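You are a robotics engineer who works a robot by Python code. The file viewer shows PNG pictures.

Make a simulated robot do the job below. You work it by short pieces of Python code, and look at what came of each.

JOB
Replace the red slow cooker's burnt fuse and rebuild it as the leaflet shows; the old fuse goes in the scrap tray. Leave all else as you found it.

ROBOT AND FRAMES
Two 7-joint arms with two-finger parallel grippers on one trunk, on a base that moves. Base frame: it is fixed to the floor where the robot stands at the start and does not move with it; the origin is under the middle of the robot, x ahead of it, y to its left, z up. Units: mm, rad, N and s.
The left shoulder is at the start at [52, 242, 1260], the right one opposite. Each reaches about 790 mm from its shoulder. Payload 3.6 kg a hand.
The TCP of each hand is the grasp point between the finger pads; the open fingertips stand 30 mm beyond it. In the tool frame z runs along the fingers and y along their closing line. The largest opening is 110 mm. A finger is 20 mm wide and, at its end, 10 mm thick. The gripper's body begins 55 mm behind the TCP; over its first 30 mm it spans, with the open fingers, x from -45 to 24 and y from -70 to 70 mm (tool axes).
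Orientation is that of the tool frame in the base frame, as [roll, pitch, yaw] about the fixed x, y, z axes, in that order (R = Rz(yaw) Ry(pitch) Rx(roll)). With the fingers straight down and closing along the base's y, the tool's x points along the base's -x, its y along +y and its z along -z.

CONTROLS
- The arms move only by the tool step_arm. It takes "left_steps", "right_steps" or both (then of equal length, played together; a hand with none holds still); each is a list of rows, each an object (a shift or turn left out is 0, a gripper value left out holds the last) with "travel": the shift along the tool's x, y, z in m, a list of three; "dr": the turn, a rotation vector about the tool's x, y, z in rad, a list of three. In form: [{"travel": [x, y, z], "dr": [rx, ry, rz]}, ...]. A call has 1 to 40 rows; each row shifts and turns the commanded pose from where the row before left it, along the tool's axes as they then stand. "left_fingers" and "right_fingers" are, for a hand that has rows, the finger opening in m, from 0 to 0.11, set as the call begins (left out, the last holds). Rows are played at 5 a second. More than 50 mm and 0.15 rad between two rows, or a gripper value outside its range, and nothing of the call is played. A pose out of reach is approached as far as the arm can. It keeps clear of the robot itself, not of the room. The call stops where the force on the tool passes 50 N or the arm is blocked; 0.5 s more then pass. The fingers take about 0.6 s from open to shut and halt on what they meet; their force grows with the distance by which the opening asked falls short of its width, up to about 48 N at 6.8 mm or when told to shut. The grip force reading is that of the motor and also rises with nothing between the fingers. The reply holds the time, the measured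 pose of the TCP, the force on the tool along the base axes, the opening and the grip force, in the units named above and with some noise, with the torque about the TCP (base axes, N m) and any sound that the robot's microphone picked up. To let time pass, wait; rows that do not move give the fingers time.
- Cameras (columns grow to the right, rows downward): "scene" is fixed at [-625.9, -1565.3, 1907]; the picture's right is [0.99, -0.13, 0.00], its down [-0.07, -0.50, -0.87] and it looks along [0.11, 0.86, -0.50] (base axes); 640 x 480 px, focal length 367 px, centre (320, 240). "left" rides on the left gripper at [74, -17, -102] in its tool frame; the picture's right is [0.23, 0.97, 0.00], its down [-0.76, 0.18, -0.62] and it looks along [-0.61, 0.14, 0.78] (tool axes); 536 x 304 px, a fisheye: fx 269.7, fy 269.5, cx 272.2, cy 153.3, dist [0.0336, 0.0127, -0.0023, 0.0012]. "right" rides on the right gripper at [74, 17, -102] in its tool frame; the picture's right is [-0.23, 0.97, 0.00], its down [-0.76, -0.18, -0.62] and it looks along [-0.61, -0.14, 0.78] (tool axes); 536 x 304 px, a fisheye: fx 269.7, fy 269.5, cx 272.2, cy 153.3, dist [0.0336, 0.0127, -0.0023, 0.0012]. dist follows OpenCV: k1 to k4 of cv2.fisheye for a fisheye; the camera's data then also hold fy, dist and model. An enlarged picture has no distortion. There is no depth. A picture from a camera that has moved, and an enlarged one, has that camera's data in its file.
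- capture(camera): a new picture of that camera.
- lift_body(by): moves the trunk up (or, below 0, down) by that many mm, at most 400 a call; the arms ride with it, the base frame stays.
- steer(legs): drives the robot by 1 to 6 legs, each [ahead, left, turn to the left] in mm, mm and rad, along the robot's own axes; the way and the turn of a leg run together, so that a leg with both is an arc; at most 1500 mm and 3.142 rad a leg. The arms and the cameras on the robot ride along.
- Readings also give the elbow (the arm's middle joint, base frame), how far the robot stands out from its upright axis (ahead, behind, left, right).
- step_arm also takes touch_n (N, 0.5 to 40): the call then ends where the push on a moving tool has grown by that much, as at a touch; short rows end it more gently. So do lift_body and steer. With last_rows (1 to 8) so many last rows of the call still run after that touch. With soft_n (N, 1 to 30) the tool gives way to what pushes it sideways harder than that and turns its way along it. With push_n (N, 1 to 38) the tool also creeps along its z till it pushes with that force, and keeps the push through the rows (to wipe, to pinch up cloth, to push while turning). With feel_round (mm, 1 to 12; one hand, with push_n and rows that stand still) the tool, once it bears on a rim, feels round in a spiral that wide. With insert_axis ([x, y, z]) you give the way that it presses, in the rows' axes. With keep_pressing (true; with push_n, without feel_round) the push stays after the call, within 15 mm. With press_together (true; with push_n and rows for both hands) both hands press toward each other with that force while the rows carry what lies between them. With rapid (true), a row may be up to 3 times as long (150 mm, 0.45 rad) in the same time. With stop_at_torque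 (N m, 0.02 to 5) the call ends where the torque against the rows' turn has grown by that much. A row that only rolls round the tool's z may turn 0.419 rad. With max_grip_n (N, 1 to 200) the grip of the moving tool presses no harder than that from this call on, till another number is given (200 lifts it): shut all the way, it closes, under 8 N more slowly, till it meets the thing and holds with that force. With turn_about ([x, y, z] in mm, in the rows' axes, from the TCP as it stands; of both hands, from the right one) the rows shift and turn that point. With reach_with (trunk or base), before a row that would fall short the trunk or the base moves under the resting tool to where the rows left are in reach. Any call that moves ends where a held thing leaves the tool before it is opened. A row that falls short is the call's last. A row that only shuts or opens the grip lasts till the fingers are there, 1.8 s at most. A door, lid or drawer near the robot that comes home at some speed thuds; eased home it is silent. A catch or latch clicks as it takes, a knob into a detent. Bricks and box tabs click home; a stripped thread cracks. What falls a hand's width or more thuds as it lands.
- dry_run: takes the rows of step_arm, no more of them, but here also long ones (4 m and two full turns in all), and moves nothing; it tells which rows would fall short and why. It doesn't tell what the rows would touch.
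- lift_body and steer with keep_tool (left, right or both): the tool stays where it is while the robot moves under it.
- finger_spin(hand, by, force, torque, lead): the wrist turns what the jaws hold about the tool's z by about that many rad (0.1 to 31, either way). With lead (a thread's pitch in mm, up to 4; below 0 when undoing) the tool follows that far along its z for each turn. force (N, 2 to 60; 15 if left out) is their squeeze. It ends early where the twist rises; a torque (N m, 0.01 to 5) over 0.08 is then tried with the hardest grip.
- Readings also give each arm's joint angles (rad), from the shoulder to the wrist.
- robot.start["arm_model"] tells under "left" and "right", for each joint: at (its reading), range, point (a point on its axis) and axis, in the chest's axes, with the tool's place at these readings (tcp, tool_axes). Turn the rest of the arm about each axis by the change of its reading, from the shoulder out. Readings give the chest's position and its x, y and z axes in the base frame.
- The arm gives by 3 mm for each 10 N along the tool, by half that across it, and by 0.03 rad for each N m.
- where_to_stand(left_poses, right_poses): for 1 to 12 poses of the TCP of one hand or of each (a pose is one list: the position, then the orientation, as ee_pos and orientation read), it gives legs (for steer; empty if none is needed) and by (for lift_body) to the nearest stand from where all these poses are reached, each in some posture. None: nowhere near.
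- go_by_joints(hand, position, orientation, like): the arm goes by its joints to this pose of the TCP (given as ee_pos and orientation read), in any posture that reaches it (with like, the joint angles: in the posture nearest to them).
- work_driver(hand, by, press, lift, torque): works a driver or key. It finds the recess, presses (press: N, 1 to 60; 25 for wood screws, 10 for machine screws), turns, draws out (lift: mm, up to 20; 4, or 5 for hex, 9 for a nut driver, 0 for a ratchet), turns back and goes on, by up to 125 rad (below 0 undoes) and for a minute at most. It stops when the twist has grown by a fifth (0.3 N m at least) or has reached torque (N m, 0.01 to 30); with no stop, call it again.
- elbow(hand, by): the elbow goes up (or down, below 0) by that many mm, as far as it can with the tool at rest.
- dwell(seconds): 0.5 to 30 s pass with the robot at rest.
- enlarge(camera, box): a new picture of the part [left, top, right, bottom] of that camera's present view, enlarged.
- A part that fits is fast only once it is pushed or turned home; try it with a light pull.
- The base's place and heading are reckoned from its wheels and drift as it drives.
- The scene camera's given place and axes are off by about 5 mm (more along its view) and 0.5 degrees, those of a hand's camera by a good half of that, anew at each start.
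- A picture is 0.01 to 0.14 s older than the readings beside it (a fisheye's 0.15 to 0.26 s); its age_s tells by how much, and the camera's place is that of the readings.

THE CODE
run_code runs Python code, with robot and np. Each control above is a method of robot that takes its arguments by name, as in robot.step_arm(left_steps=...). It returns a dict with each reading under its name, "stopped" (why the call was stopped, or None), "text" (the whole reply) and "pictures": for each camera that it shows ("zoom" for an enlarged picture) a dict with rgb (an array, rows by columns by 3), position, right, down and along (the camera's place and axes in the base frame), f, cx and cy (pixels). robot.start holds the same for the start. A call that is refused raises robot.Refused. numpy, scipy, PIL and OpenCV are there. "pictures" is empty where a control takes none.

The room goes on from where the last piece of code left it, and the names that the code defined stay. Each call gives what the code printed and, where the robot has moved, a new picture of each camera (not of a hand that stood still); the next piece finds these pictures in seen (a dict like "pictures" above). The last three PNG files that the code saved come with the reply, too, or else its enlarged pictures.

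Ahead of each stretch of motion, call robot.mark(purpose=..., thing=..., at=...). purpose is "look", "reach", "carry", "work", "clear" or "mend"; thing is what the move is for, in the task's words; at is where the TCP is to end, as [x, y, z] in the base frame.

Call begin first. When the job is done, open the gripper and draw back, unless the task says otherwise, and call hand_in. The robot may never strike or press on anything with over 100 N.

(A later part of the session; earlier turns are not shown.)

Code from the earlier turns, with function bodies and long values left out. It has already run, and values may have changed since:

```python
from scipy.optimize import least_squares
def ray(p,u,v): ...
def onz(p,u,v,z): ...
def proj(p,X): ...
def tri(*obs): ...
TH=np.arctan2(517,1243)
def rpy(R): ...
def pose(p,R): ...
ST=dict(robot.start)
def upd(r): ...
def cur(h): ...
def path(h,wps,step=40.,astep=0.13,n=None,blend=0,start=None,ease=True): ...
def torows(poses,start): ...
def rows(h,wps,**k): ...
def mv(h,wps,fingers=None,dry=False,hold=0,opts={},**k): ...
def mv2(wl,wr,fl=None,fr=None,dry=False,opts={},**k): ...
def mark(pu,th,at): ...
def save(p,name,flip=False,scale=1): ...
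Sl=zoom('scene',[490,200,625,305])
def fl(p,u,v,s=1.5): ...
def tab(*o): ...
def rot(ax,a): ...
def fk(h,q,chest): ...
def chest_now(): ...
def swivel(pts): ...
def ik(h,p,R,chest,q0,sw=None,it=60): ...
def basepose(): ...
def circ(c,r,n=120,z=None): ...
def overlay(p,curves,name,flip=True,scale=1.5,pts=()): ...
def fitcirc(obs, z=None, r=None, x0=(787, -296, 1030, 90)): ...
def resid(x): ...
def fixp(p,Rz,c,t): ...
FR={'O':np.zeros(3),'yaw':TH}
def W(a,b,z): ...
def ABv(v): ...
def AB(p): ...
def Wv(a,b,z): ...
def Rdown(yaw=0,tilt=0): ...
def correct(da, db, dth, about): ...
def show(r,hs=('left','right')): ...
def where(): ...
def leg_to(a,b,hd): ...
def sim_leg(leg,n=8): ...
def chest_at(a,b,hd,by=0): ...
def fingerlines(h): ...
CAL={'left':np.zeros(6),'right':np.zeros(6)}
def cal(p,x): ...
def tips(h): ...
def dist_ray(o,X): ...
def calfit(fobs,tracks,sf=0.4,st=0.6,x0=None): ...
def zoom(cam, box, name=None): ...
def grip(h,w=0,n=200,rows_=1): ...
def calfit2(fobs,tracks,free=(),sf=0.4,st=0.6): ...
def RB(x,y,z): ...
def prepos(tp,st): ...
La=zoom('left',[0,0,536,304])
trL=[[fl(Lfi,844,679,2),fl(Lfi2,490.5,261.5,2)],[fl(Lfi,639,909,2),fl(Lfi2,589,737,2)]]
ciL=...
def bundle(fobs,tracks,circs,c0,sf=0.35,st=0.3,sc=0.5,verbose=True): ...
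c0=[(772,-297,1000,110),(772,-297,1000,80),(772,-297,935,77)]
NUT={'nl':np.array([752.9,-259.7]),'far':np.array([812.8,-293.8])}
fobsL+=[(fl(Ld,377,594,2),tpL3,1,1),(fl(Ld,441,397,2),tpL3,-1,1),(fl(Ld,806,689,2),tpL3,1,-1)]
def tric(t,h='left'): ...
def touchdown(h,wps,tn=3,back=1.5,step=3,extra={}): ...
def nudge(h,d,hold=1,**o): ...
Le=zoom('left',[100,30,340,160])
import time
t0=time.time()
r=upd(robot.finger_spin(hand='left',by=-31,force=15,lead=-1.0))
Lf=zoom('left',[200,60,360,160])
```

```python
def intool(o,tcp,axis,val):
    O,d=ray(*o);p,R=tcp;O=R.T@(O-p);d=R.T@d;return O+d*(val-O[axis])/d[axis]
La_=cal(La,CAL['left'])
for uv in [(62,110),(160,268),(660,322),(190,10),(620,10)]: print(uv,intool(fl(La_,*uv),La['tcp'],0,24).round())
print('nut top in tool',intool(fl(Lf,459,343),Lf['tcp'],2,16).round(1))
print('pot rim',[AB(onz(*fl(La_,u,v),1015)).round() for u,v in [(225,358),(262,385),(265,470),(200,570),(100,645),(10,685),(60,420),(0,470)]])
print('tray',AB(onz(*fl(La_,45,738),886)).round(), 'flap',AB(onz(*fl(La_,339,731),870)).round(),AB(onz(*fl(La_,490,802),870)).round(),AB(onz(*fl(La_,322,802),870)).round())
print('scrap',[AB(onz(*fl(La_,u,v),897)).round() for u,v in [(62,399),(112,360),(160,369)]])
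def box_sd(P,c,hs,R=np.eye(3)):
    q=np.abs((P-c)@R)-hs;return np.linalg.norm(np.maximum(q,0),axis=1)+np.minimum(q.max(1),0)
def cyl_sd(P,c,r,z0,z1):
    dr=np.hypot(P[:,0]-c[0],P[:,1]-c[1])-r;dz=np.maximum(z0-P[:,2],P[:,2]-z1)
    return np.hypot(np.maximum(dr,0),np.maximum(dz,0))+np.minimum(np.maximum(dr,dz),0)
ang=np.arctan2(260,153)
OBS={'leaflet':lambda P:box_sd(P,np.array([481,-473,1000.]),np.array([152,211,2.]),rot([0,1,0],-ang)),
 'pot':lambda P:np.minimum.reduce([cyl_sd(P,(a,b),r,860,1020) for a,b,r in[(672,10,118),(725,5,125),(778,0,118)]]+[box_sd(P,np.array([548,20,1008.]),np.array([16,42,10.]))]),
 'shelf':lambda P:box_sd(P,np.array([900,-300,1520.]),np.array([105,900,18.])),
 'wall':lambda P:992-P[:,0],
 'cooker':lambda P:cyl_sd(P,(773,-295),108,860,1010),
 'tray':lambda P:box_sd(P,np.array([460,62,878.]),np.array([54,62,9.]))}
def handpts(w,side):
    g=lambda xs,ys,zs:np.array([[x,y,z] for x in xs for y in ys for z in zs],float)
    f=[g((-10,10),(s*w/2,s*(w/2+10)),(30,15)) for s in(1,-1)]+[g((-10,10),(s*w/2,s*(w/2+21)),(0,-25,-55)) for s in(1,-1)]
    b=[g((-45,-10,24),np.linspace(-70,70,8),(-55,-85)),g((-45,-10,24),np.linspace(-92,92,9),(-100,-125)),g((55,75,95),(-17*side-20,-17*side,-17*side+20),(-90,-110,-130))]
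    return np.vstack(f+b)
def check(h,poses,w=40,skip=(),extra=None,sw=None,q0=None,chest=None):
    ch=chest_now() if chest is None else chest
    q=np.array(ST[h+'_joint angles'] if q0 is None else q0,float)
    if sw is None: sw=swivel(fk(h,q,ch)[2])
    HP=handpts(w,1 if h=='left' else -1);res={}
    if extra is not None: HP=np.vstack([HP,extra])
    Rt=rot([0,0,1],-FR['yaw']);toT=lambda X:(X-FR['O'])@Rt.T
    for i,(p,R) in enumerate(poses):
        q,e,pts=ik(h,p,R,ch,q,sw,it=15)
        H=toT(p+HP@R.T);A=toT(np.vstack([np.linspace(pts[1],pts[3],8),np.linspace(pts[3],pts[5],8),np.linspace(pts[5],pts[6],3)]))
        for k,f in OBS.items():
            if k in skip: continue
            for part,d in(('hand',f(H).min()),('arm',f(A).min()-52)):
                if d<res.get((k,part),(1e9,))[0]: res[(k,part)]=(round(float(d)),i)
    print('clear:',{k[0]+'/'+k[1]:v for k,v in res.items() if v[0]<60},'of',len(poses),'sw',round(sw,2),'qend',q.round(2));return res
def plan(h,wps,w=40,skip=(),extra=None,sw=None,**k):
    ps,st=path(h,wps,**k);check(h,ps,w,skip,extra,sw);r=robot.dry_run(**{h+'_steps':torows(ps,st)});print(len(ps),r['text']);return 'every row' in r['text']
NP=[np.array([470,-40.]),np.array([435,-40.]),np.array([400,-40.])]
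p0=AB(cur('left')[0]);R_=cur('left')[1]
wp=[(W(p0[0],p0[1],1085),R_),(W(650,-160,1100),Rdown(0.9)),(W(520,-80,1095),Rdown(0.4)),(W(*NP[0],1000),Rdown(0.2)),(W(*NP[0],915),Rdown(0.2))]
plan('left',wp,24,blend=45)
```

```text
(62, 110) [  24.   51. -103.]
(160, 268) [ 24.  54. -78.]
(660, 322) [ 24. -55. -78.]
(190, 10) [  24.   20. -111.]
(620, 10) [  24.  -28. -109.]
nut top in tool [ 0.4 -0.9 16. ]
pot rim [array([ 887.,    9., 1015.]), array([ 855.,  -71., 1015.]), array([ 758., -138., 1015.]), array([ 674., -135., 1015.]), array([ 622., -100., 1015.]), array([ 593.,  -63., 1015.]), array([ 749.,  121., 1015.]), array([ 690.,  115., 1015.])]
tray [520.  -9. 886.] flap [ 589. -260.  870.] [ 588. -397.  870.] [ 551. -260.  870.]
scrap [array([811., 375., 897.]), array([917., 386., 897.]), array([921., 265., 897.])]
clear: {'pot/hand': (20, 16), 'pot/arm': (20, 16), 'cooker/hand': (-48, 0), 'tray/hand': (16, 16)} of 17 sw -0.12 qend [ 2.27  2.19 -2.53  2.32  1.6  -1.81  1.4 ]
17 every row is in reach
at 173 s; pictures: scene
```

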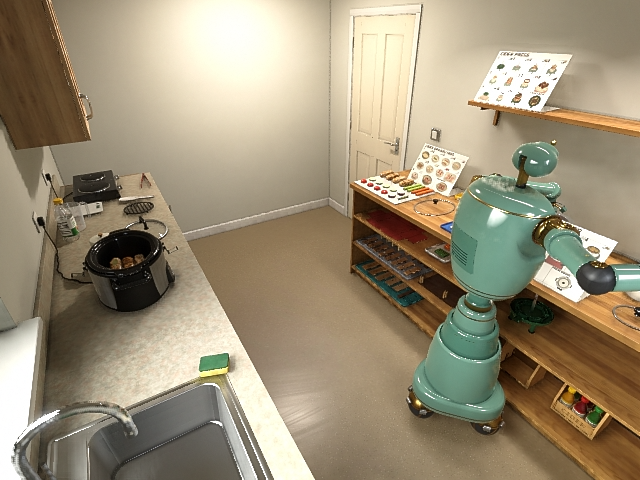

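```python
def handpts(w,side):
    g=lambda xs,ys,zs:np.array([[x,y,z] for x in xs for y in ys for z in zs],float)
    f=[g((-10,10),(s*w/2,s*(w/2+10)),(30,15)) for s in(1,-1)]+[g((-10,10),(s*w/2,s*(w/2+21)),(0,-25,-55)) for s in(1,-1)]
    b=[g((-45,-10,24),np.linspace(-70,70,8),(-55,-85)),g((-45,-10,24),np.linspace(-58,58,7),(-100,-125)),g((55,75,95),(-17*side-20,-17*side,-17*side+20),(-90,-110,-130))]
    return np.vstack(f+b)
OBS['pot']=lambda P:np.minimum.reduce([cyl_sd(P,(a,b),r,860,1020) for a,b,r in[(685,-5,122),(730,-8,128),(778,-8,120)]]+[box_sd(P,np.array([555,10,1008.]),np.array([18,42,10.]))])
OBS['tray']=lambda P:box_sd(P,np.array([467,53,878.]),np.array([55,62,9.]))
NP=[np.array([470,-55.]),np.array([437,-55.]),np.array([404,-55.])]
wp=[(W(p0[0],p0[1],1085),R_),(W(650,-170,1095),Rdown(0.8)),(W(510,-90,1090),Rdown(0.2)),(W(*NP[0],1000),Rdown(0.0)),(W(*NP[0],915),Rdown(0.0))]
if plan('left',wp,24,blend=45):
    mark('carry','thumb nut',W(*NP[0],902))
    r=mv('left',wp,blend=45)
    r=touchdown('left',[(W(*NP[0],892),Rdown(0))],tn=2.5,back=0,step=2.5)
```

```text
clear: {'leaflet/hand': (59, 8), 'pot/hand': (22, 17), 'pot/arm': (26, 17), 'cooker/hand': (-48, 0), 'tray/hand': (24, 17)} of 18 sw -0.12 qend [ 2.3   2.16 -2.58  2.35  1.58 -1.82  1.27]
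18 every row is in reach
t 177.6 stopped: None
  left abz [469.5 -54.7 917. ] zax [ 0.007  0.    -1.   ] yax [0.008 1.    0.   ] F [-0.3 -0.2  0.1] M [ 0.04  0.04 -0.01] w 22.9 gf 46.8 elb [ 305.  127. 1258.] q [ 1.36  1.83 -1.94  2.36  1.45 -1.24  1.29]
  | left joints allow a turn about the tool's z of: [4.189, -1.571]
  | stops so far: 1
t 180.5 stopped: stopped in row 11 (left hand): the force on the tool changed by as much as was asked; the commanded pose now lies on the row's line, as far along as the tool got
  left abz [469.7 -54.8 891.9] zax [-0.006 -0.005 -1.   ] yax [-0.001  1.    -0.005] F [-0.1 -0.3  1.8] M [-0.   -0.01 -0.01] w 22.9 gf 46.7 elb [ 325.  125. 1255.] q [ 1.33  1.77 -2.    2.3   1.38 -1.16  1.31]
  | left joints allow a turn about the tool's z of: [4.189, -1.571]
  | stops so far: 1
  | stopped in row 11 (left hand): the force on the tool changed by as much as was asked; the commanded pose now lies on the row's line, as far along as the tool got
at 181 s; pictures: scene, left
```

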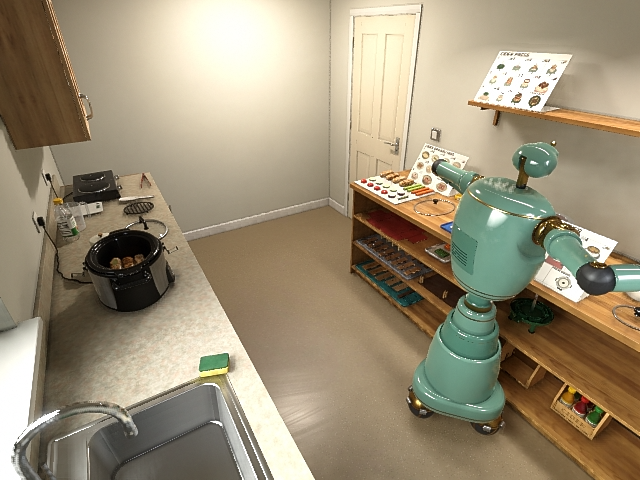

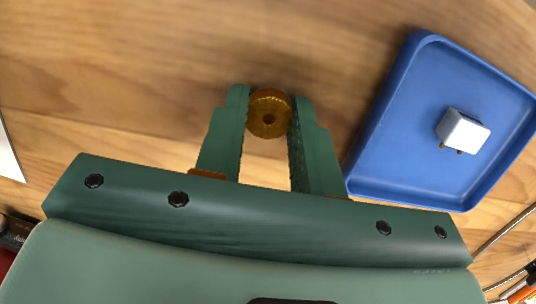

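```python
ZT=861
nutpark=[AB(cur('left')[0])]
mark('clear','thumb nut',W(*NP[0],1000))
r=grip('left',36,200)
for k in NUT: NUT[k]=NUT[k]+np.array([2,-1])
Rn=Rdown(-1.7)
wp=[(W(*NP[0],1000),Rdown(0)),(W(510,-90,1090),Rdown(-0.4)),(W(650,-170,1095),Rdown(-1.0)),(W(*NUT['nr'],1085),Rn),(W(*NUT['nr'],995),Rn)]
if plan('left',wp,36,blend=45,skip=('cooker',)):
    mark('reach','thumb nut',W(*NUT['nr'],964))
    r=mv('left',wp,blend=45,hold=2)
    Lg=zoom('left',[180,40,380,180]);overlay(Lg,[circ((*NUT[k],949),12.6,40) for k in NUT],'a.png',scale=2)
```

```text
t 181.1 stopped: None
  left abz [470.  -54.8 891.6] zax [-0.006 -0.005 -1.   ] yax [-0.001  1.    -0.005] F [-0.3 -0.2 -1.1] M [0.   0.01 0.02] w 35.9 gf 0.1 elb [ 324.  127. 1252.] q [ 1.33  1.76 -2.    2.3   1.38 -1.16  1.31]
  | left joints allow a turn about the tool's z of: [4.189, -1.571]
  | stops so far: 1
clear: {'leaflet/hand': (49, 9), 'pot/hand': (22, 1), 'pot/arm': (24, 0), 'tray/hand': (18, 0)} of 20 sw 0.48 qend [-1.29  2.59  1.    1.26  2.28 -1.39 -0.38]
20 every row is in reach
t 185.8 stopped: None
  left abz [ 755.2 -328.1  993.8] zax [-0.     0.004 -1.   ] yax [ 0.992 -0.124 -0.001] F [-0.2  0.5  0.5] M [-0.01  0.03 -0.02] w 35.9 gf 0.0 elb [ 555. -119. 1172.] q [ 1.29  0.58 -1.17  1.24  1.89 -2.02 -0.12]
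  | left joints allow a turn about the tool's z of: [2.967, -3.316]
  | stops so far: 1
at 186 s; pictures: scene, left, a.png
```

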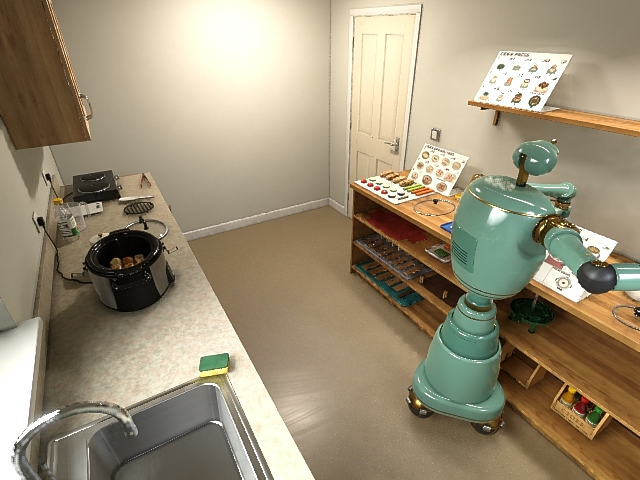

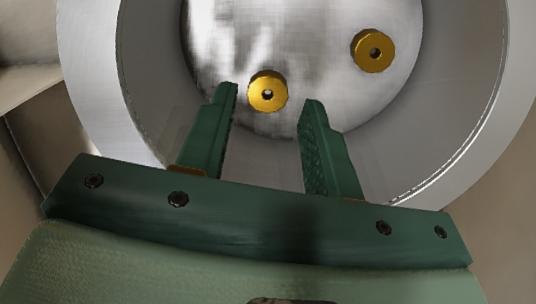

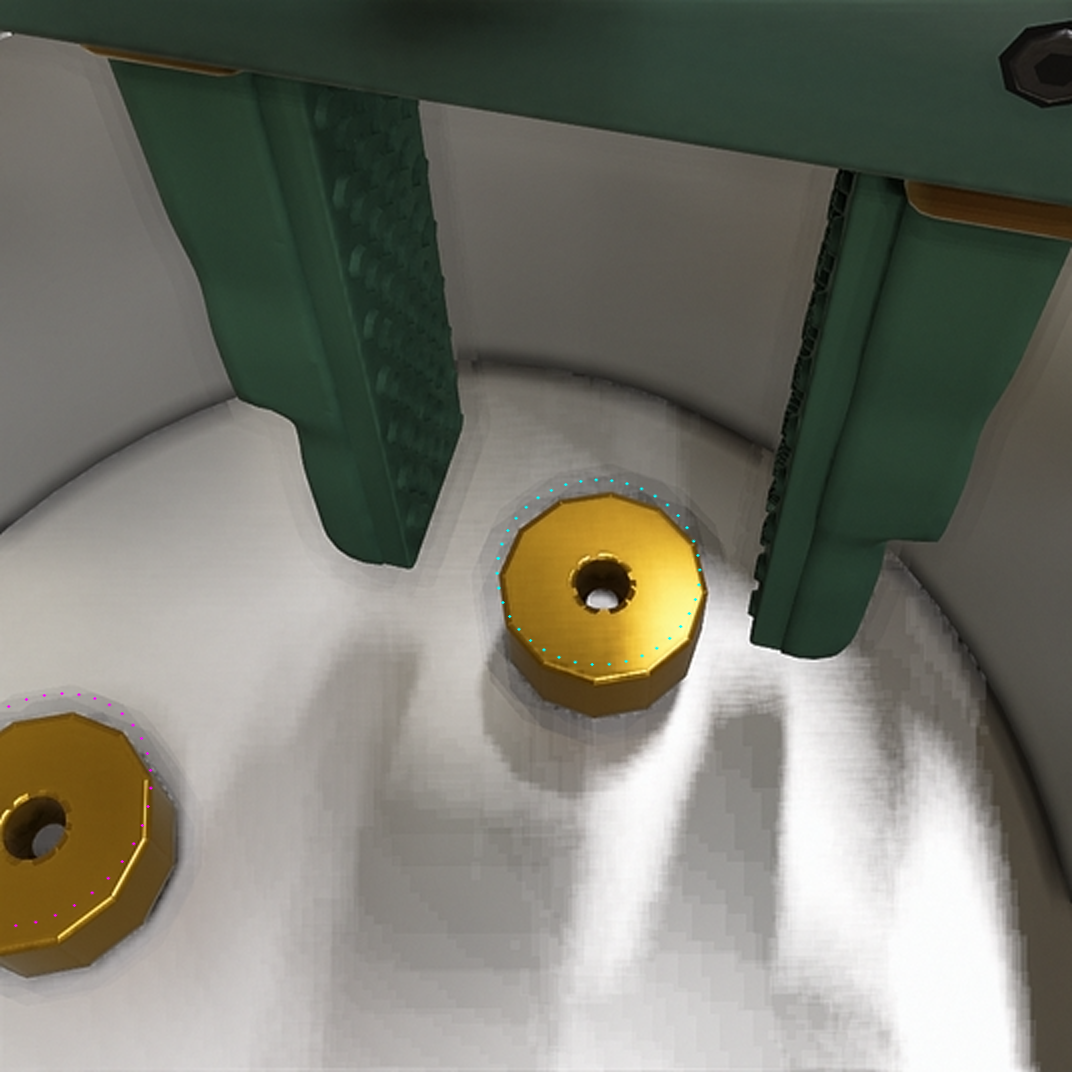

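```python
trL2=[[fl(Le,443,1014,2),fl(Lg,603,584,2)],[fl(Le,826,554,2),fl(Lg,35,826,2)]]
tpL4=tips('left')
fobsL+=[(fl(Lg,412,568,2),tpL4,1,1),(fl(Lg,463,418,2),tpL4,-1,1),(fl(Lg,750,642,2),tpL4,1,-1)]
ciL2=[[fl(Lg,*a,2) for a in [(5,530),(100,460),(220,402),(470,358),(620,380),(750,440)]]+[fl(Le,*a,2) for a in [(185,270),(300,222),(420,208),(700,272),(850,365),(980,500),(1060,615)]]]
s=bundle(fobsL,trL+trL2,ciL+ciL2,c0+[(774,-295,932,79)])
print(intool(fl(cal(Lf,s.x),459,343),Lf['tcp'],2,16))
```

```text
[ 1.527  2.474 -0.061 -0.001  0.003  0.006  1.105  0.144] 50.2
[[ 772.7 -294.3 1010.2  105.8]
 [ 773.3 -294.2 1008.8   78.7]
 [ 773.5 -294.3  931.6   78.6]
 [ 773.1 -293.3  934.1   76.8]]
(array([ 812.1, -293.4,  950.5]), [0.1, 0.3, 0.3])
(array([ 752.6, -259.4,  949. ]), [0.3, 0.4, 0.3])
(array([ 754.5, -329.3,  944.9]), [0.3, 0.3])
(array([ 815.5, -293.5,  945.5]), [0.6, 0.6])
[ 0.369 -0.581 16.   ]
at 186 s; pictures: none, as the robot has not moved
```

```python
Lf_=cal(Lf,s.x)
verts=[(469,251),(413,254),(367,287),(346,345),(352,392),(390,432),(447,451),(510,441),(556,406),(573,320),(529,265)]
for z in (16,18,20,22):
    P=np.array([intool(fl(Lf_,*v),Lf['tcp'],2,z)[:2] for v in verts]);f=least_squares(lambda x:np.hypot(*(P-x[:2]).T)-x[2],[0,0,12]);
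    top=intool(fl(Lf_,447,451),Lf['tcp'],2,z);bot=intool(fl(Lf_,445,498),Lf['tcp'],0,top[0])
    print(z,f.x.round(2),bot.round(1))
```

```text
16 [ 0.41 -0.72 12.92] [13.3 -1.9 27.5]
18 [-0.78 -0.48 13.14] [12.4 -1.7 29.7]
20 [-1.97 -0.23 13.35] [11.4 -1.5 31.9]
22 [-3.16  0.01 13.57] [10.4 -1.2 34.1]
at 186 s; pictures: none, as the robot has not moved
```

```python
CAL['left']=s.x[:6]
NUT['nr']=np.array([754.5,-328.9]);NUT['far']=np.array([814.5,-293.6])
mark('reach','thumb nut',W(*NUT['nr'],964.5))
r=mv('left',[(W(*NUT['nr'],964.5),Rn)],step=12,hold=1)
mark('work','thumb nut',W(*NUT['nr'],972))
def undo(first=True):
    tot=0
    for i in range(3):
        r=upd(robot.finger_spin(hand='left',by=-31,force=18,lead=-1.0,**({'torque':0.6} if i==0 else {})));show(r,('left',));tot+=r['fingers rolled']
        if r['stopped']: break
    print('total',tot);return r
r=undo()
Lh=zoom('left',[200,60,360,160]);save(Lh,'a.png',True,1.5)
```

```text
t 187.0 stopped: None
  left abz [ 756.  -328.9  964.3] zax [-0.     0.002 -1.   ] yax [ 0.992 -0.13  -0.   ] F [-0.6  1.   0. ] M [0.   0.03 0.  ] w 35.9 gf 0.1 elb [ 548. -123. 1162.] q [ 1.24  0.56 -1.17  1.2   1.82 -1.95 -0.18]
  | left joints allow a turn about the tool's z of: [2.793, -3.316]
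  | stops so far: 1
t 252.3 stopped: None
  left abz [ 754.6 -330.3  968.5] zax [-0.003  0.001 -1.   ] yax [-0.953  0.304  0.004] F [ 0.2  0.  -0.1] M [-0.02 -0.    0.  ] w 39.3 gf 0.0 elb [ 555. -120. 1183.] q [ 1.35  0.59 -1.37  1.21  1.9  -1.83  2.75]
  | stops so far: 1
  | fingers rolled: -15.533
  | strokes: 6
t 309.6 stopped: it has come off its thread and is still held
  left abz [ 754.6 -330.5  976.8] zax [ 0.005  0.01  -1.   ] yax [-0.888  0.46   0.001] F [-0.3 -0.1 -0.9] M [ 0.01 -0.    0.01] w 23.4 gf 14.2 elb [ 556. -122. 1182.] q [ 1.35  0.59 -1.35  1.22  1.9  -1.87  2.61]
  | stops so far: 1
  | fingers rolled: -12.392
  | strokes: 5
  | stopped: it has come off its thread and is still held
total -27.924999999999997
at 310 s; pictures: scene, left, a.png
```

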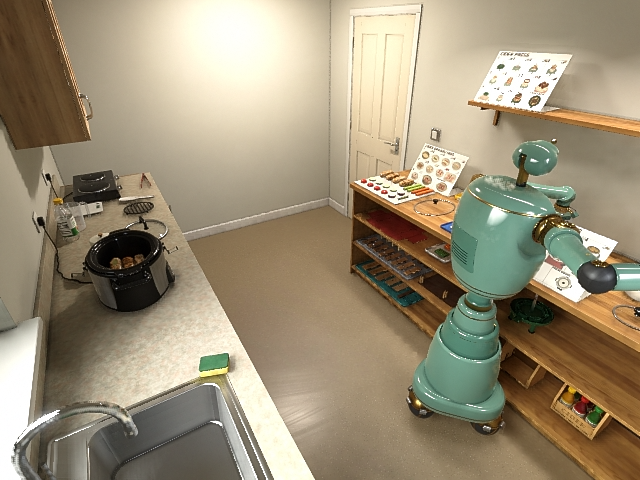

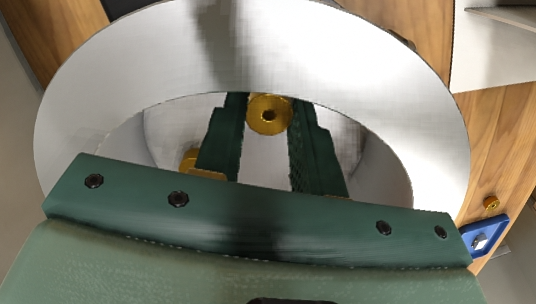

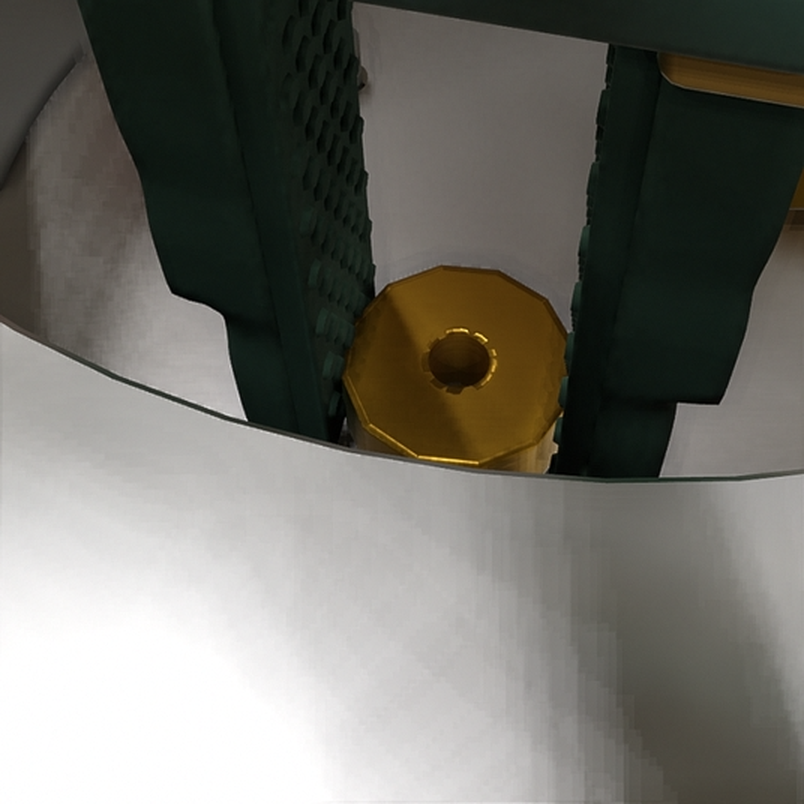

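```python
def park_nut(i):
    p0=AB(cur('left')[0]);R_=cur('left')[1]
    wp=[(W(p0[0],p0[1],1085),R_),(W(650,-170,1095),Rdown(0.7)),(W(505,-90,1088),Rdown(0.2)),(W(*NP[i],1000),Rdown(0.0)),(W(*NP[i],902),Rdown(0.0))]
    assert plan('left',wp,24,blend=45,skip=('cooker',))
    mark('carry','thumb nut',W(*NP[i],893))
    r=mv('left',wp,blend=45);assert not r['stopped']
    r=touchdown('left',[(W(*NP[i],887),Rdown(0))],tn=2.5,back=0,step=2.5)
    nutpark.append(AB(cur('left')[0]));return r
r=park_nut(1)
assert r['stopped']
mark('clear','thumb nut',W(*NP[1],1000))
r=grip('left',36,200)
Rn=Rdown(-0.6)
wp=[(W(*NP[1],1000),Rdown(0)),(W(505,-90,1088),Rdown(-0.1)),(W(660,-170,1095),Rdown(-0.3)),(W(*NUT['far'],1085),Rn),(W(*NUT['far'],995),Rn)]
if plan('left',wp,36,blend=45,skip=('cooker',)):
    mark('reach','thumb nut',W(*NUT['far'],964))
    r=mv('left',wp,blend=45,hold=2)
    Li=zoom('left',[160,0,380,160]);overlay(Li,[circ((*NUT[k],946),13,40) for k in NUT],'a.png',scale=2)
```

```text
clear: {'leaflet/hand': (57, 8), 'pot/hand': (48, 9), 'pot/arm': (52, 18), 'tray/hand': (20, 18)} of 19 sw -0.18 qend [-0.86  0.82  0.52  2.39  1.47 -1.85  1.21]
19 left hand would fall short: row 15, 16 (row 15: joint 4 at its end (1 is at the shoulder); short by 30.0 mm and 0.052 rad; another posture of the arm reaches the last pose; with reach_with the robot looks for a place from which the rows are in reach)
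Traceback (most recent call last):
  File "code53", line 10, in <module>
    r=park_nut(1)
  File "code53", line 5, in park_nut
    assert plan('left',wp,24,blend=45,skip=('cooker',))
           ~~~~^^^^^^^^^^^^^^^^^^^^^^^^^^^^^^^^^^^^^^^^
AssertionError
at 310 s; pictures: scene
```

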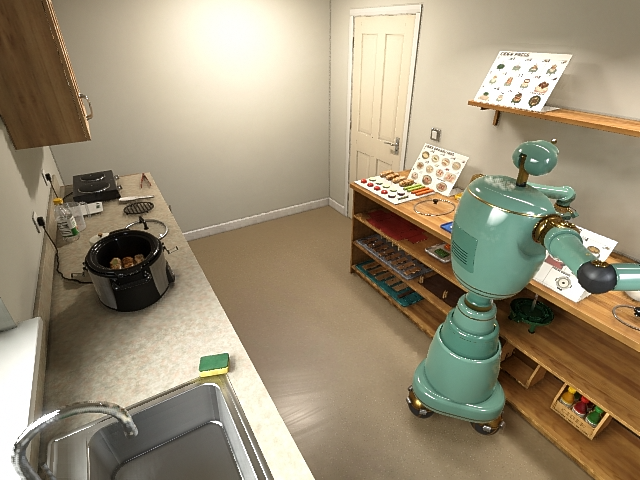

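```python
def park_route(i): return [(W(650,-170,1095),Rdown(0.7)),(W(505,-85,1080),Rdown(0.2)),(W(478,-62,965),Rdown(0.0)),(W(*NP[i],922),Rdown(0.0))]
def park_nut(i):
    p0=AB(cur('left')[0]);R_=cur('left')[1]
    wp=[(W(p0[0],p0[1],1085),R_)]+park_route(i)+[(W(*NP[i],901),Rdown(0.0))]
    assert plan('left',wp,24,blend=40,skip=('cooker',))
    mark('carry','thumb nut',W(*NP[i],893))
    r=mv('left',wp,blend=40);assert not r['stopped']
    r=touchdown('left',[(W(*NP[i],887),Rdown(0))],tn=2.5,back=0,step=2.5)
    nutpark.append(AB(cur('left')[0]));return r
r=park_nut(1)
assert r['stopped']
mark('clear','thumb nut',W(*NP[1],922))
r=grip('left',36,200)
Rn=Rdown(-0.6)
wp=[(W(*NP[1],922),Rdown(0)),(W(478,-62,965),Rdown(0.0)),(W(505,-85,1080),Rdown(-0.1)),(W(660,-170,1095),Rdown(-0.3)),(W(*NUT['far'],1085),Rn),(W(*NUT['far'],995),Rn)]
if plan('left',wp,36,blend=40,skip=('cooker',)):
    mark('reach','thumb nut',W(*NUT['far'],964))
    r=mv('left',wp,blend=40,hold=2)
    Li=zoom('left',[160,0,380,160]);overlay(Li,[circ((*NUT[k],946),13,40) for k in NUT],'a.png',scale=2)
```

```text
clear: {'leaflet/hand': (57, 8), 'pot/hand': (21, 14), 'pot/arm': (51, 15), 'tray/hand': (19, 17)} of 18 sw -0.18 qend [-0.85  0.82  0.51  2.39  1.47 -1.85  1.21]
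18 every row is in reach
t 313.7 stopped: None
  left abz [436.8 -53.5 902.8] zax [ 0.002 -0.003 -1.   ] yax [-0.003  1.    -0.003] F [-0.4  0.4  0.2] M [-0.    0.02 -0.02] w 23.0 gf 45.3 elb [ 306.  130. 1275.] q [ 1.2   1.82 -1.97  2.38  1.25 -1.1   1.36]
  | left joints allow a turn about the tool's z of: [4.363, -1.571]
  | stops so far: 1
t 315.1 stopped: stopped in row 5 (left hand): the force on the tool changed by as much as was asked; the commanded pose now lies on the row's line, as far along as the tool got
  left abz [435.9 -56.3 893.5] zax [ 0.002 -0.002 -1.   ] yax [-0.005  1.    -0.002] F [-0.   0.2  1.6] M [-0.02  0.04  0.  ] w 23.0 gf 45.3 elb [ 309.  128. 1270.] q [ 1.21  1.8  -2.    2.38  1.23 -1.09  1.38]
  | left joints allow a turn about the tool's z of: [4.363, -1.571]
  | stops so far: 1
  | stopped in row 5 (left hand): the force on the tool changed by as much as was asked; the commanded pose now lies on the row's line, as far along as the tool got
t 315.7 stopped: None
  left abz [436.2 -56.4 893.3] zax [-0.008  0.006 -1.   ] yax [-0.005  1.     0.006] F [ 0.1  0.4 -0.3] M [ 0.   -0.02  0.  ] w 36.2 gf 0.0 elb [ 312.  128. 1269.] q [ 1.21  1.79 -1.99  2.37  1.24 -1.1   1.38]
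  | left joints allow a turn about the tool's z of: [4.363, -1.571]
  | stops so far: 1
clear: {'leaflet/hand': (58, 8), 'pot/hand': (18, 2), 'pot/arm': (51, 1), 'tray/hand': (19, 0)} of 18 sw 0.58 qend [-1.39  2.7   0.94  0.83  2.47 -1.44  0.4 ]
18 every row is in reach
t 319.9 stopped: None
  left abz [ 814.  -294.5  996.8] zax [ 0.009 -0.002 -1.   ] yax [0.567 0.824 0.004] F [-1.4  0.6 -0.1] M [-0.02  0.01  0.  ] w 36.2 gf 0.0 elb [ 559. -149. 1188.] q [ 1.34  0.48 -1.11  0.86  1.8  -1.96  0.65]
  | left joints allow a turn about the tool's z of: [3.665, -2.443]
  | stops so far: 1
at 320 s; pictures: scene, left, a.png
```

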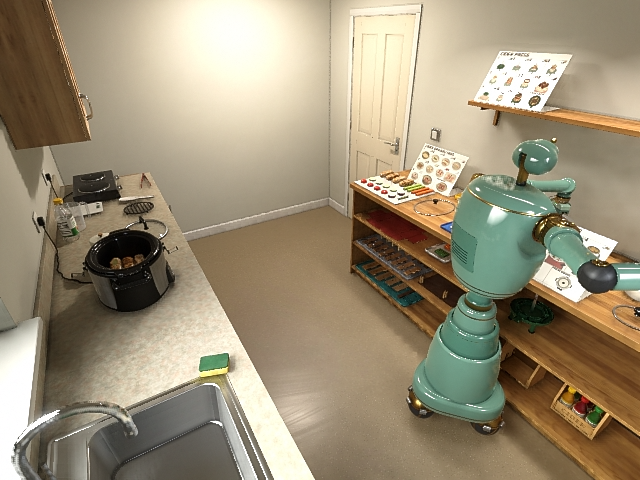

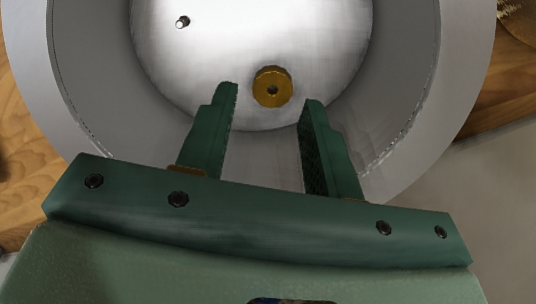

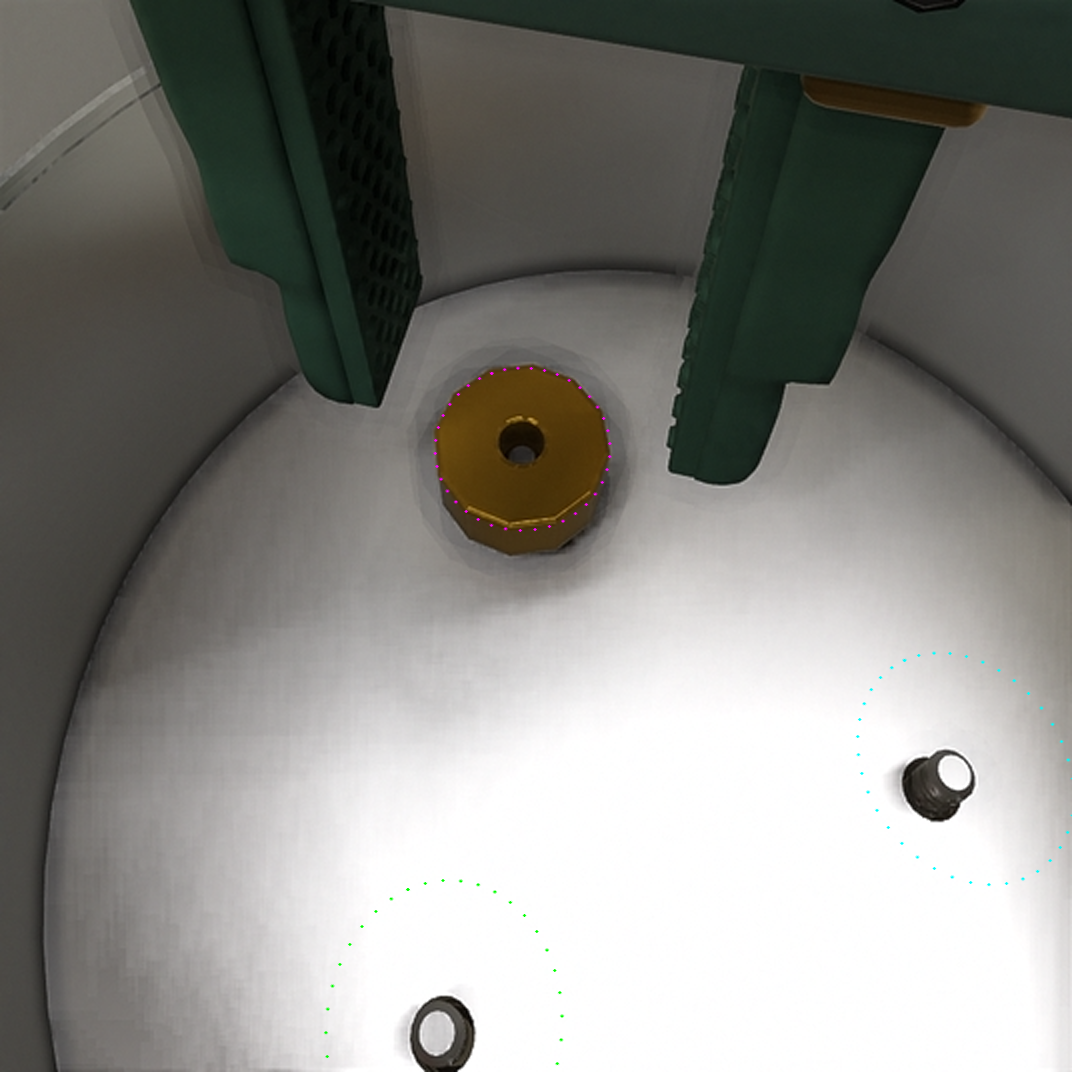

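```python
c=AB(onz(*fl(Li,521,442,2),946.5));print(c)
r=mv('left',[(W(c[0],c[1],964.5),Rn)],step=12,hold=1)
mark('work','thumb nut',W(c[0],c[1],972))
r=undo()
Lj=zoom('left',[160,0,380,160]);save(Lj,'a.png',True,1.5)
```

```text
[ 814.837 -293.493  946.5  ]
t 321.2 stopped: None
  left abz [ 814.4 -292.8  966.2] zax [-0.     0.003 -1.   ] yax [0.569 0.823 0.003] F [0.3 0.1 0.2] M [0.02 0.04 0.  ] w 36.2 gf 0.1 elb [ 559. -157. 1176.] q [ 1.3   0.45 -1.11  0.79  1.74 -1.88  0.58]
  | left joints allow a turn about the tool's z of: [3.491, -2.443]
  | stops so far: 1
t 384.1 stopped: None
  left abz [ 813.2 -293.1  970.2] zax [-0.001 -0.005 -1.   ] yax [-0.998  0.067  0.001] F [-0.4  0.4 -0.4] M [ 0.01 -0.05  0.05] w 38.6 gf 0.0 elb [ 545. -184. 1139.] q [ 1.14  0.32 -0.52  0.8   1.36 -2.14  2.69]
  | stops so far: 1
  | fingers rolled: -14.661
  | strokes: 6
t 439.3 stopped: it has come off its thread and is still held
  left abz [ 814.4 -293.5  974.9] zax [ 0.006 -0.005 -1.   ] yax [-0.998  0.06  -0.007] F [0.8 0.  0.5] M [0.01 0.02 0.04] w 23.5 gf 14.4 elb [ 536. -232. 1120.] q [ 1.09  0.12  0.    0.82  0.9  -2.29  2.57]
  | stops so far: 1
  | fingers rolled: -12.566
  | strokes: 5
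  | stopped: it has come off its thread and is still held
total -27.227
at 439 s; pictures: scene, left, a.png
```

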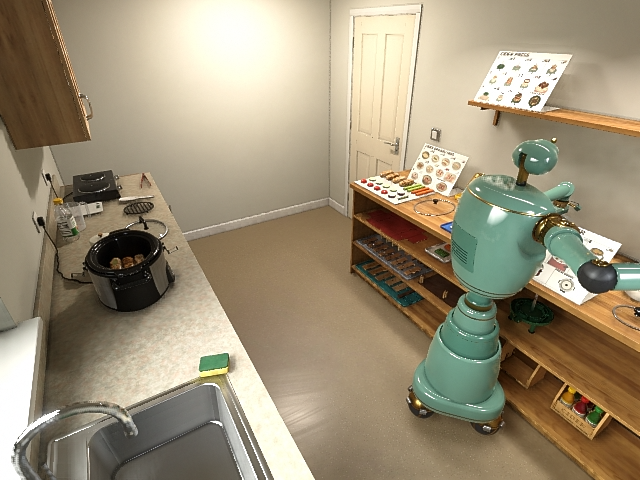

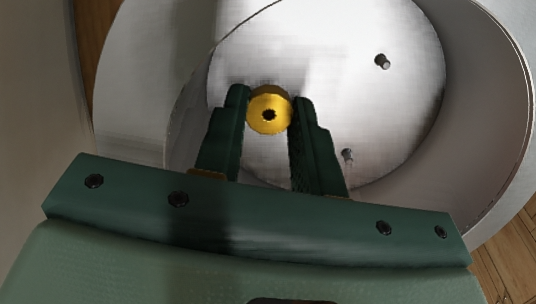

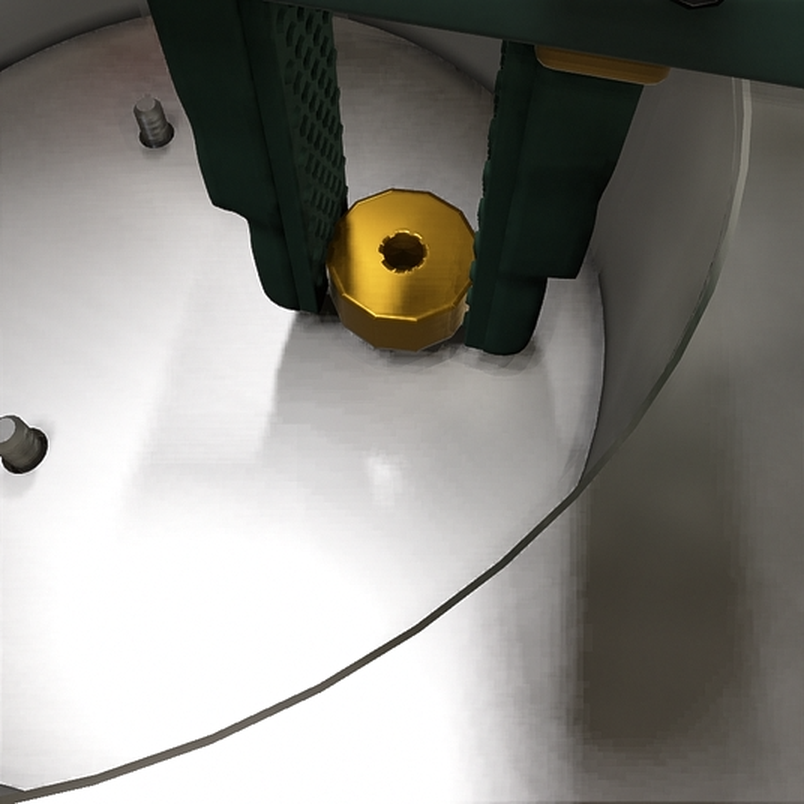

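```python
S4=zoom('scene',[490,200,625,305],'a.png');save(Sl,'b.png')
Lk=zoom('left',[0,0,536,304]);save(Lk,'c.png',True,1.5)
print(r['text'])
```

```text
clock: 439.3
left_ee_pos: [870.2, 53.8, 974.9]
left_orientation: [-3.135, -0.005, -1.227]
left_contact_force: [0.7, 0.3, 0.5]
left_moment: [0.0, 0.02, 0.04]
left_grip_width: 23.5
left_grip_force: 14.4
left_joint angles: [1.087, 0.117, 0.005, 0.822, 0.901, -2.292, 2.573]
left_elbow: [590.0, 0.7, 1120.3]
right_ee_pos: [534.9, -842.9, 1126.4]
right_orientation: [3.141, 0.009, 0.416]
right_contact_force: [-0.4, 0.2, -0.2]
right_moment: [0.01, -0.02, 0.02]
right_grip_width: 67.5
right_grip_force: 0.0
right_joint angles: [1.452, 2.135, -1.288, 2.089, -2.075, 1.979, -1.002]
right_elbow: [243.8, -829.4, 1301.0]
trunk travel left (down, up): [-379.0, 384.0]
robot x, y, heading: [286.3, -306.6, 0.09]
stands out: [674.0, 318.0, 364.0, 618.0]
chest position: [318.4, -301.1, 1265.5]
chest axes: [[0.9921, 0.0912, -0.0862], [-0.0915, 0.9958, 0.0], [0.0858, 0.0078, 0.9963]]
stops so far: 1
fingers rolled: -12.566
strokes: 5
stopped: it has come off its thread and is still held
at 439 s; pictures: a.png, b.png, c.png
```

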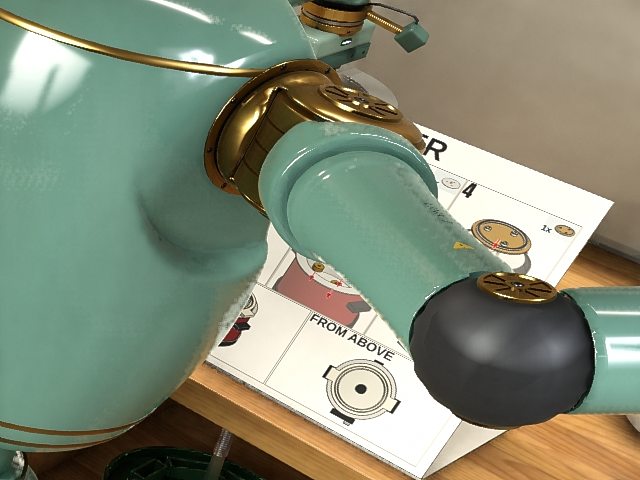

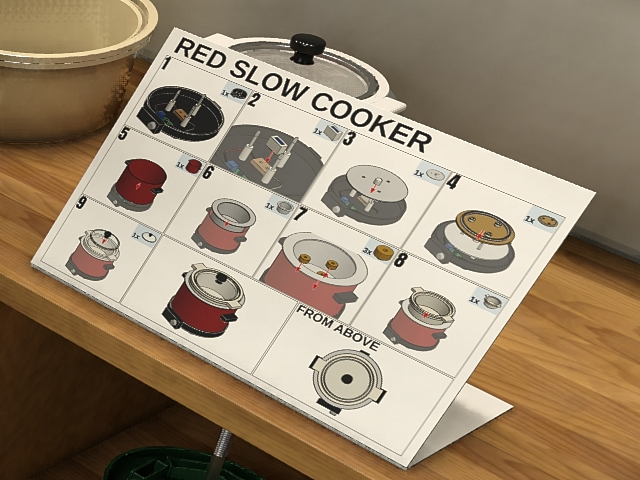

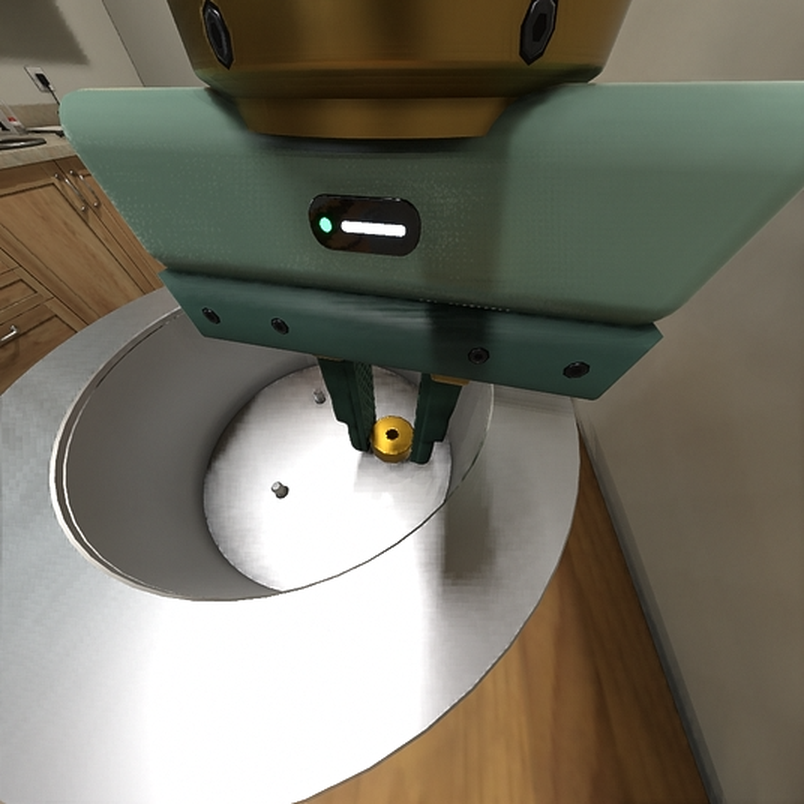

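```python
FR0={'O':np.zeros(3),'yaw':TH}
def AB0(p): return rot([0,0,1],-TH)@np.array(p,float)
for (a,b,z) in [((596,192),(614,203),1128),((406,467),(422,479),867)]:
    print(AB0(onz(Sl,*a,z)).round(1),AB0(onz(S4,*b,z)).round(1))
mark('mend','leaflet',cur('left')[0])
r=upd(robot.elbow(hand='left',by=100));show(r,('left',))
S5=zoom('scene',[490,200,625,305],'a.png')
```

```text
[ 572.6 -681.1 1128. ] [ 564.7 -699.5 1128. ]
[ 422.2 -682.   867. ] [ 417.3 -699.5  867. ]
t 441.6 stopped: None
  left abz [ 812.6 -293.7  976.8] zax [ 0.004 -0.004 -1.   ] yax [-0.998  0.058 -0.005] F [ 0.4  1.  -1.2] M [0.03 0.03 0.  ] w 22.8 gf 45.0 elb [ 566. -145. 1218.] q [ 1.51  0.51 -1.62  0.83  2.06 -1.65  2.65]
  | stops so far: 1
at 442 s; pictures: scene, a.png
```

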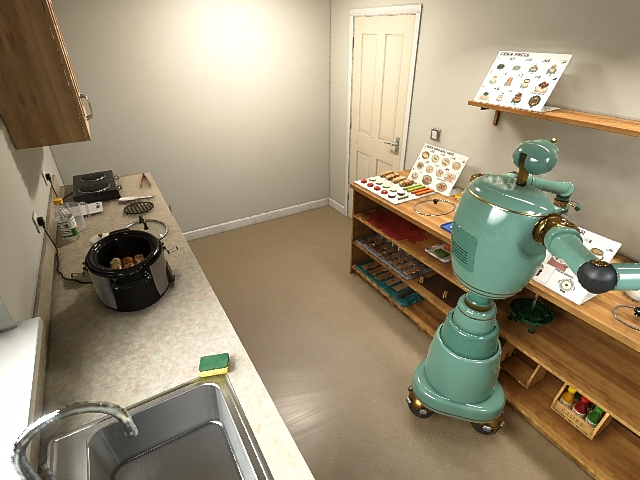

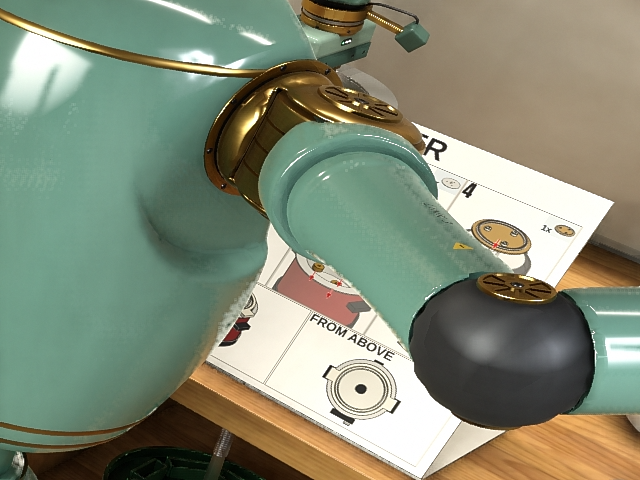

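```python
NP[2]=np.array([452,-102.])
def park_route(i):
    if i==2: return [(W(650,-170,1095),Rdown(0.7)),(W(520,-100,1080),Rdown(0.2)),(W(490,-100,965),Rdown(0.0)),(W(*NP[i],920),Rdown(0.0))]
    return [(W(650,-170,1095),Rdown(0.7)),(W(505,-85,1080),Rdown(0.2)),(W(478,-62,965),Rdown(0.0)),(W(*NP[i],922),Rdown(0.0))]
r=park_nut(2)
Ll=zoom('left',[0,0,536,304]);save(Ll,'a.png',True,1.5)
```

```text
clear: {'leaflet/hand': (57, 9), 'pot/hand': (16, 16)} of 19 sw 0.07 qend [ 5.48  1.19 -6.02  2.41  1.38 -1.6   1.48]
19 every row is in reach
t 445.7 stopped: None
  left abz [ 454.3 -101.   900.5] zax [ 0.002 -0.005 -1.   ] yax [-0.002  1.    -0.005] F [-0.9 -0.5 -0.3] M [ 0.01 -0.04  0.01] w 22.8 gf 46.2 elb [ 353.  118. 1251.] q [ 1.32  1.64 -2.04  2.4   1.26 -1.22  1.58]
  | left joints allow a turn about the tool's z of: [4.538, -1.396]
  | stops so far: 1
t 447.0 stopped: stopped in row 4 (left hand): the force on the tool changed by as much as was asked; the commanded pose now lies on the row's line, as far along as the tool got
  left abz [ 452.7 -102.2  896.2] zax [ 0.002 -0.003 -1.   ] yax [-0.002  1.    -0.003] F [-0.8 -0.1  1.4] M [-0.06 -0.01  0.01] w 22.8 gf 45.6 elb [ 353.  116. 1249.] q [ 1.31  1.63 -2.05  2.4   1.24 -1.21  1.6 ]
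  | left joints allow a turn about the tool's z of: [4.538, -1.396]
  | stops so far: 1
  | stopped in row 4 (left hand): the force on the tool changed by as much as was asked; the commanded pose now lies on the row's line, as far along as the tool got
at 447 s; pictures: scene, left, a.png
```

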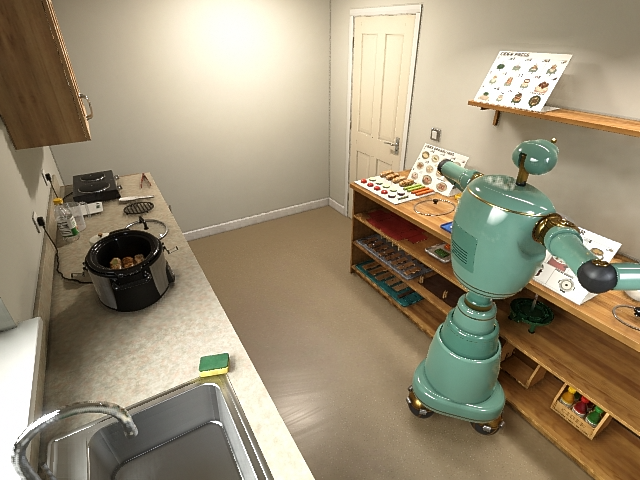

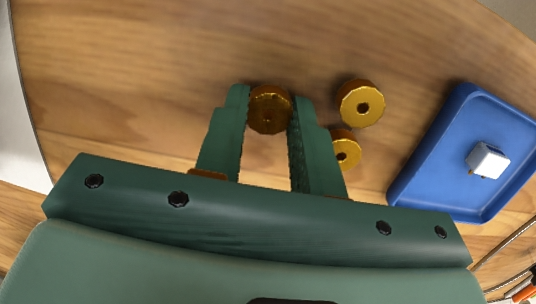

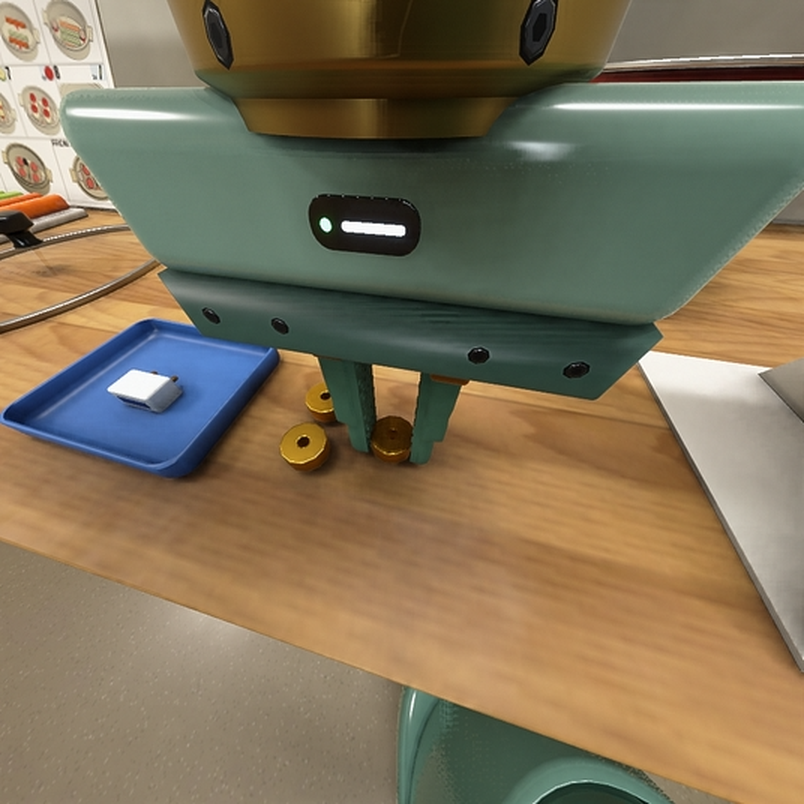

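```python
print('flap',[AB(onz(*fl(Ll,u,v),864)).round() for u,v in[(640,361),(802,672),(668,353),(755,367)]],'edge',[AB(onz(*fl(Ll,u,v),862)).round() for u,v in[(0,540),(400,683),(720,802)]])
print('tray',[AB(onz(*fl(Ll,u,v),878)).round() for u,v in[(2,417),(175,466),(280,350),(148,320)]])
print('nuts',[AB(onz(*fl(Ll,u,v),874)).round(1) for u,v in[(303,442),(325,397)]],nutpark)
OBS['leaflet']=lambda P:box_sd(P,np.array([481,-490,1000.]),np.array([152,211,2.]),rot([0,1,0],-ang))
CK=np.array([774.3,-294.5])
def polar(c,r,deg): return np.array(c[:2])+r*np.array([np.cos(np.radians(deg)),np.sin(np.radians(deg))])
gp=polar(CK,92.4,135);Rg135=Rdown(np.radians(-135))
wp=[(W(*NP[2],922),Rdown(0)),(W(495,-105,965),Rdown(-0.1)),(W(525,-115,1085),Rdown(-0.8)),(W(*gp,1100),Rg135),(W(*gp,1065),Rg135)]
ok=plan('left',wp,46,blend=40,skip=('cooker',))
B1=np.array([785,-545.]);hb=polar(B1,92.4,135)
for sw in(-0.2,0.2,0.6):
    check('left',[(W(*hb,z),Rg135) for z in (1100,1020,945)],28,sw=sw,q0=[1.4,0.5,-1.5,0.9,2,-1.7,-0.3])
```

```text
flap [array([ 567., -280.,  864.]), array([ 392., -272.,  864.]), array([ 583., -307.,  864.]), array([ 579., -365.,  864.])] edge [array([357.,  74., 862.]), array([ 356., -127.,  862.]), array([ 354., -228.,  862.])]
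tray [array([409., 127., 878.]), array([406.,   3., 878.]), array([501.,  -5., 878.]), array([512., 124., 878.])]
nuts [array([435.2, -54.1, 874. ]), array([469.1, -53.6, 874. ])] [array([469.741, -54.788, 891.9  ]), array([435.917, -56.31 , 893.5  ]), array([ 452.718, -102.215,  896.2  ])]
clear: {'pot/hand': (10, 2), 'tray/hand': (56, 0)} of 22 sw 0.46 qend [-1.01  2.28  0.84  1.63  2.28 -1.43 -1.03]
22 every row is in reach
clear: {'leaflet/arm': (-9, 2), 'cooker/hand': (25, 2), 'cooker/arm': (57, 2)} of 3 sw -0.2 qend [ 1.36  0.17 -1.44  0.9   1.83 -1.75 -0.78]
clear: {'leaflet/arm': (26, 2), 'cooker/hand': (25, 2), 'cooker/arm': (57, 2)} of 3 sw 0.2 qend [ 1.53  0.16 -1.83  0.9   2.08 -1.52 -0.86]
clear: {'leaflet/arm': (47, 2), 'cooker/hand': (25, 2), 'cooker/arm': (57, 2)} of 3 sw 0.6 qend [ 1.68  0.09 -2.21  0.9   2.38 -1.3  -0.98]
at 447 s; pictures: scene
```

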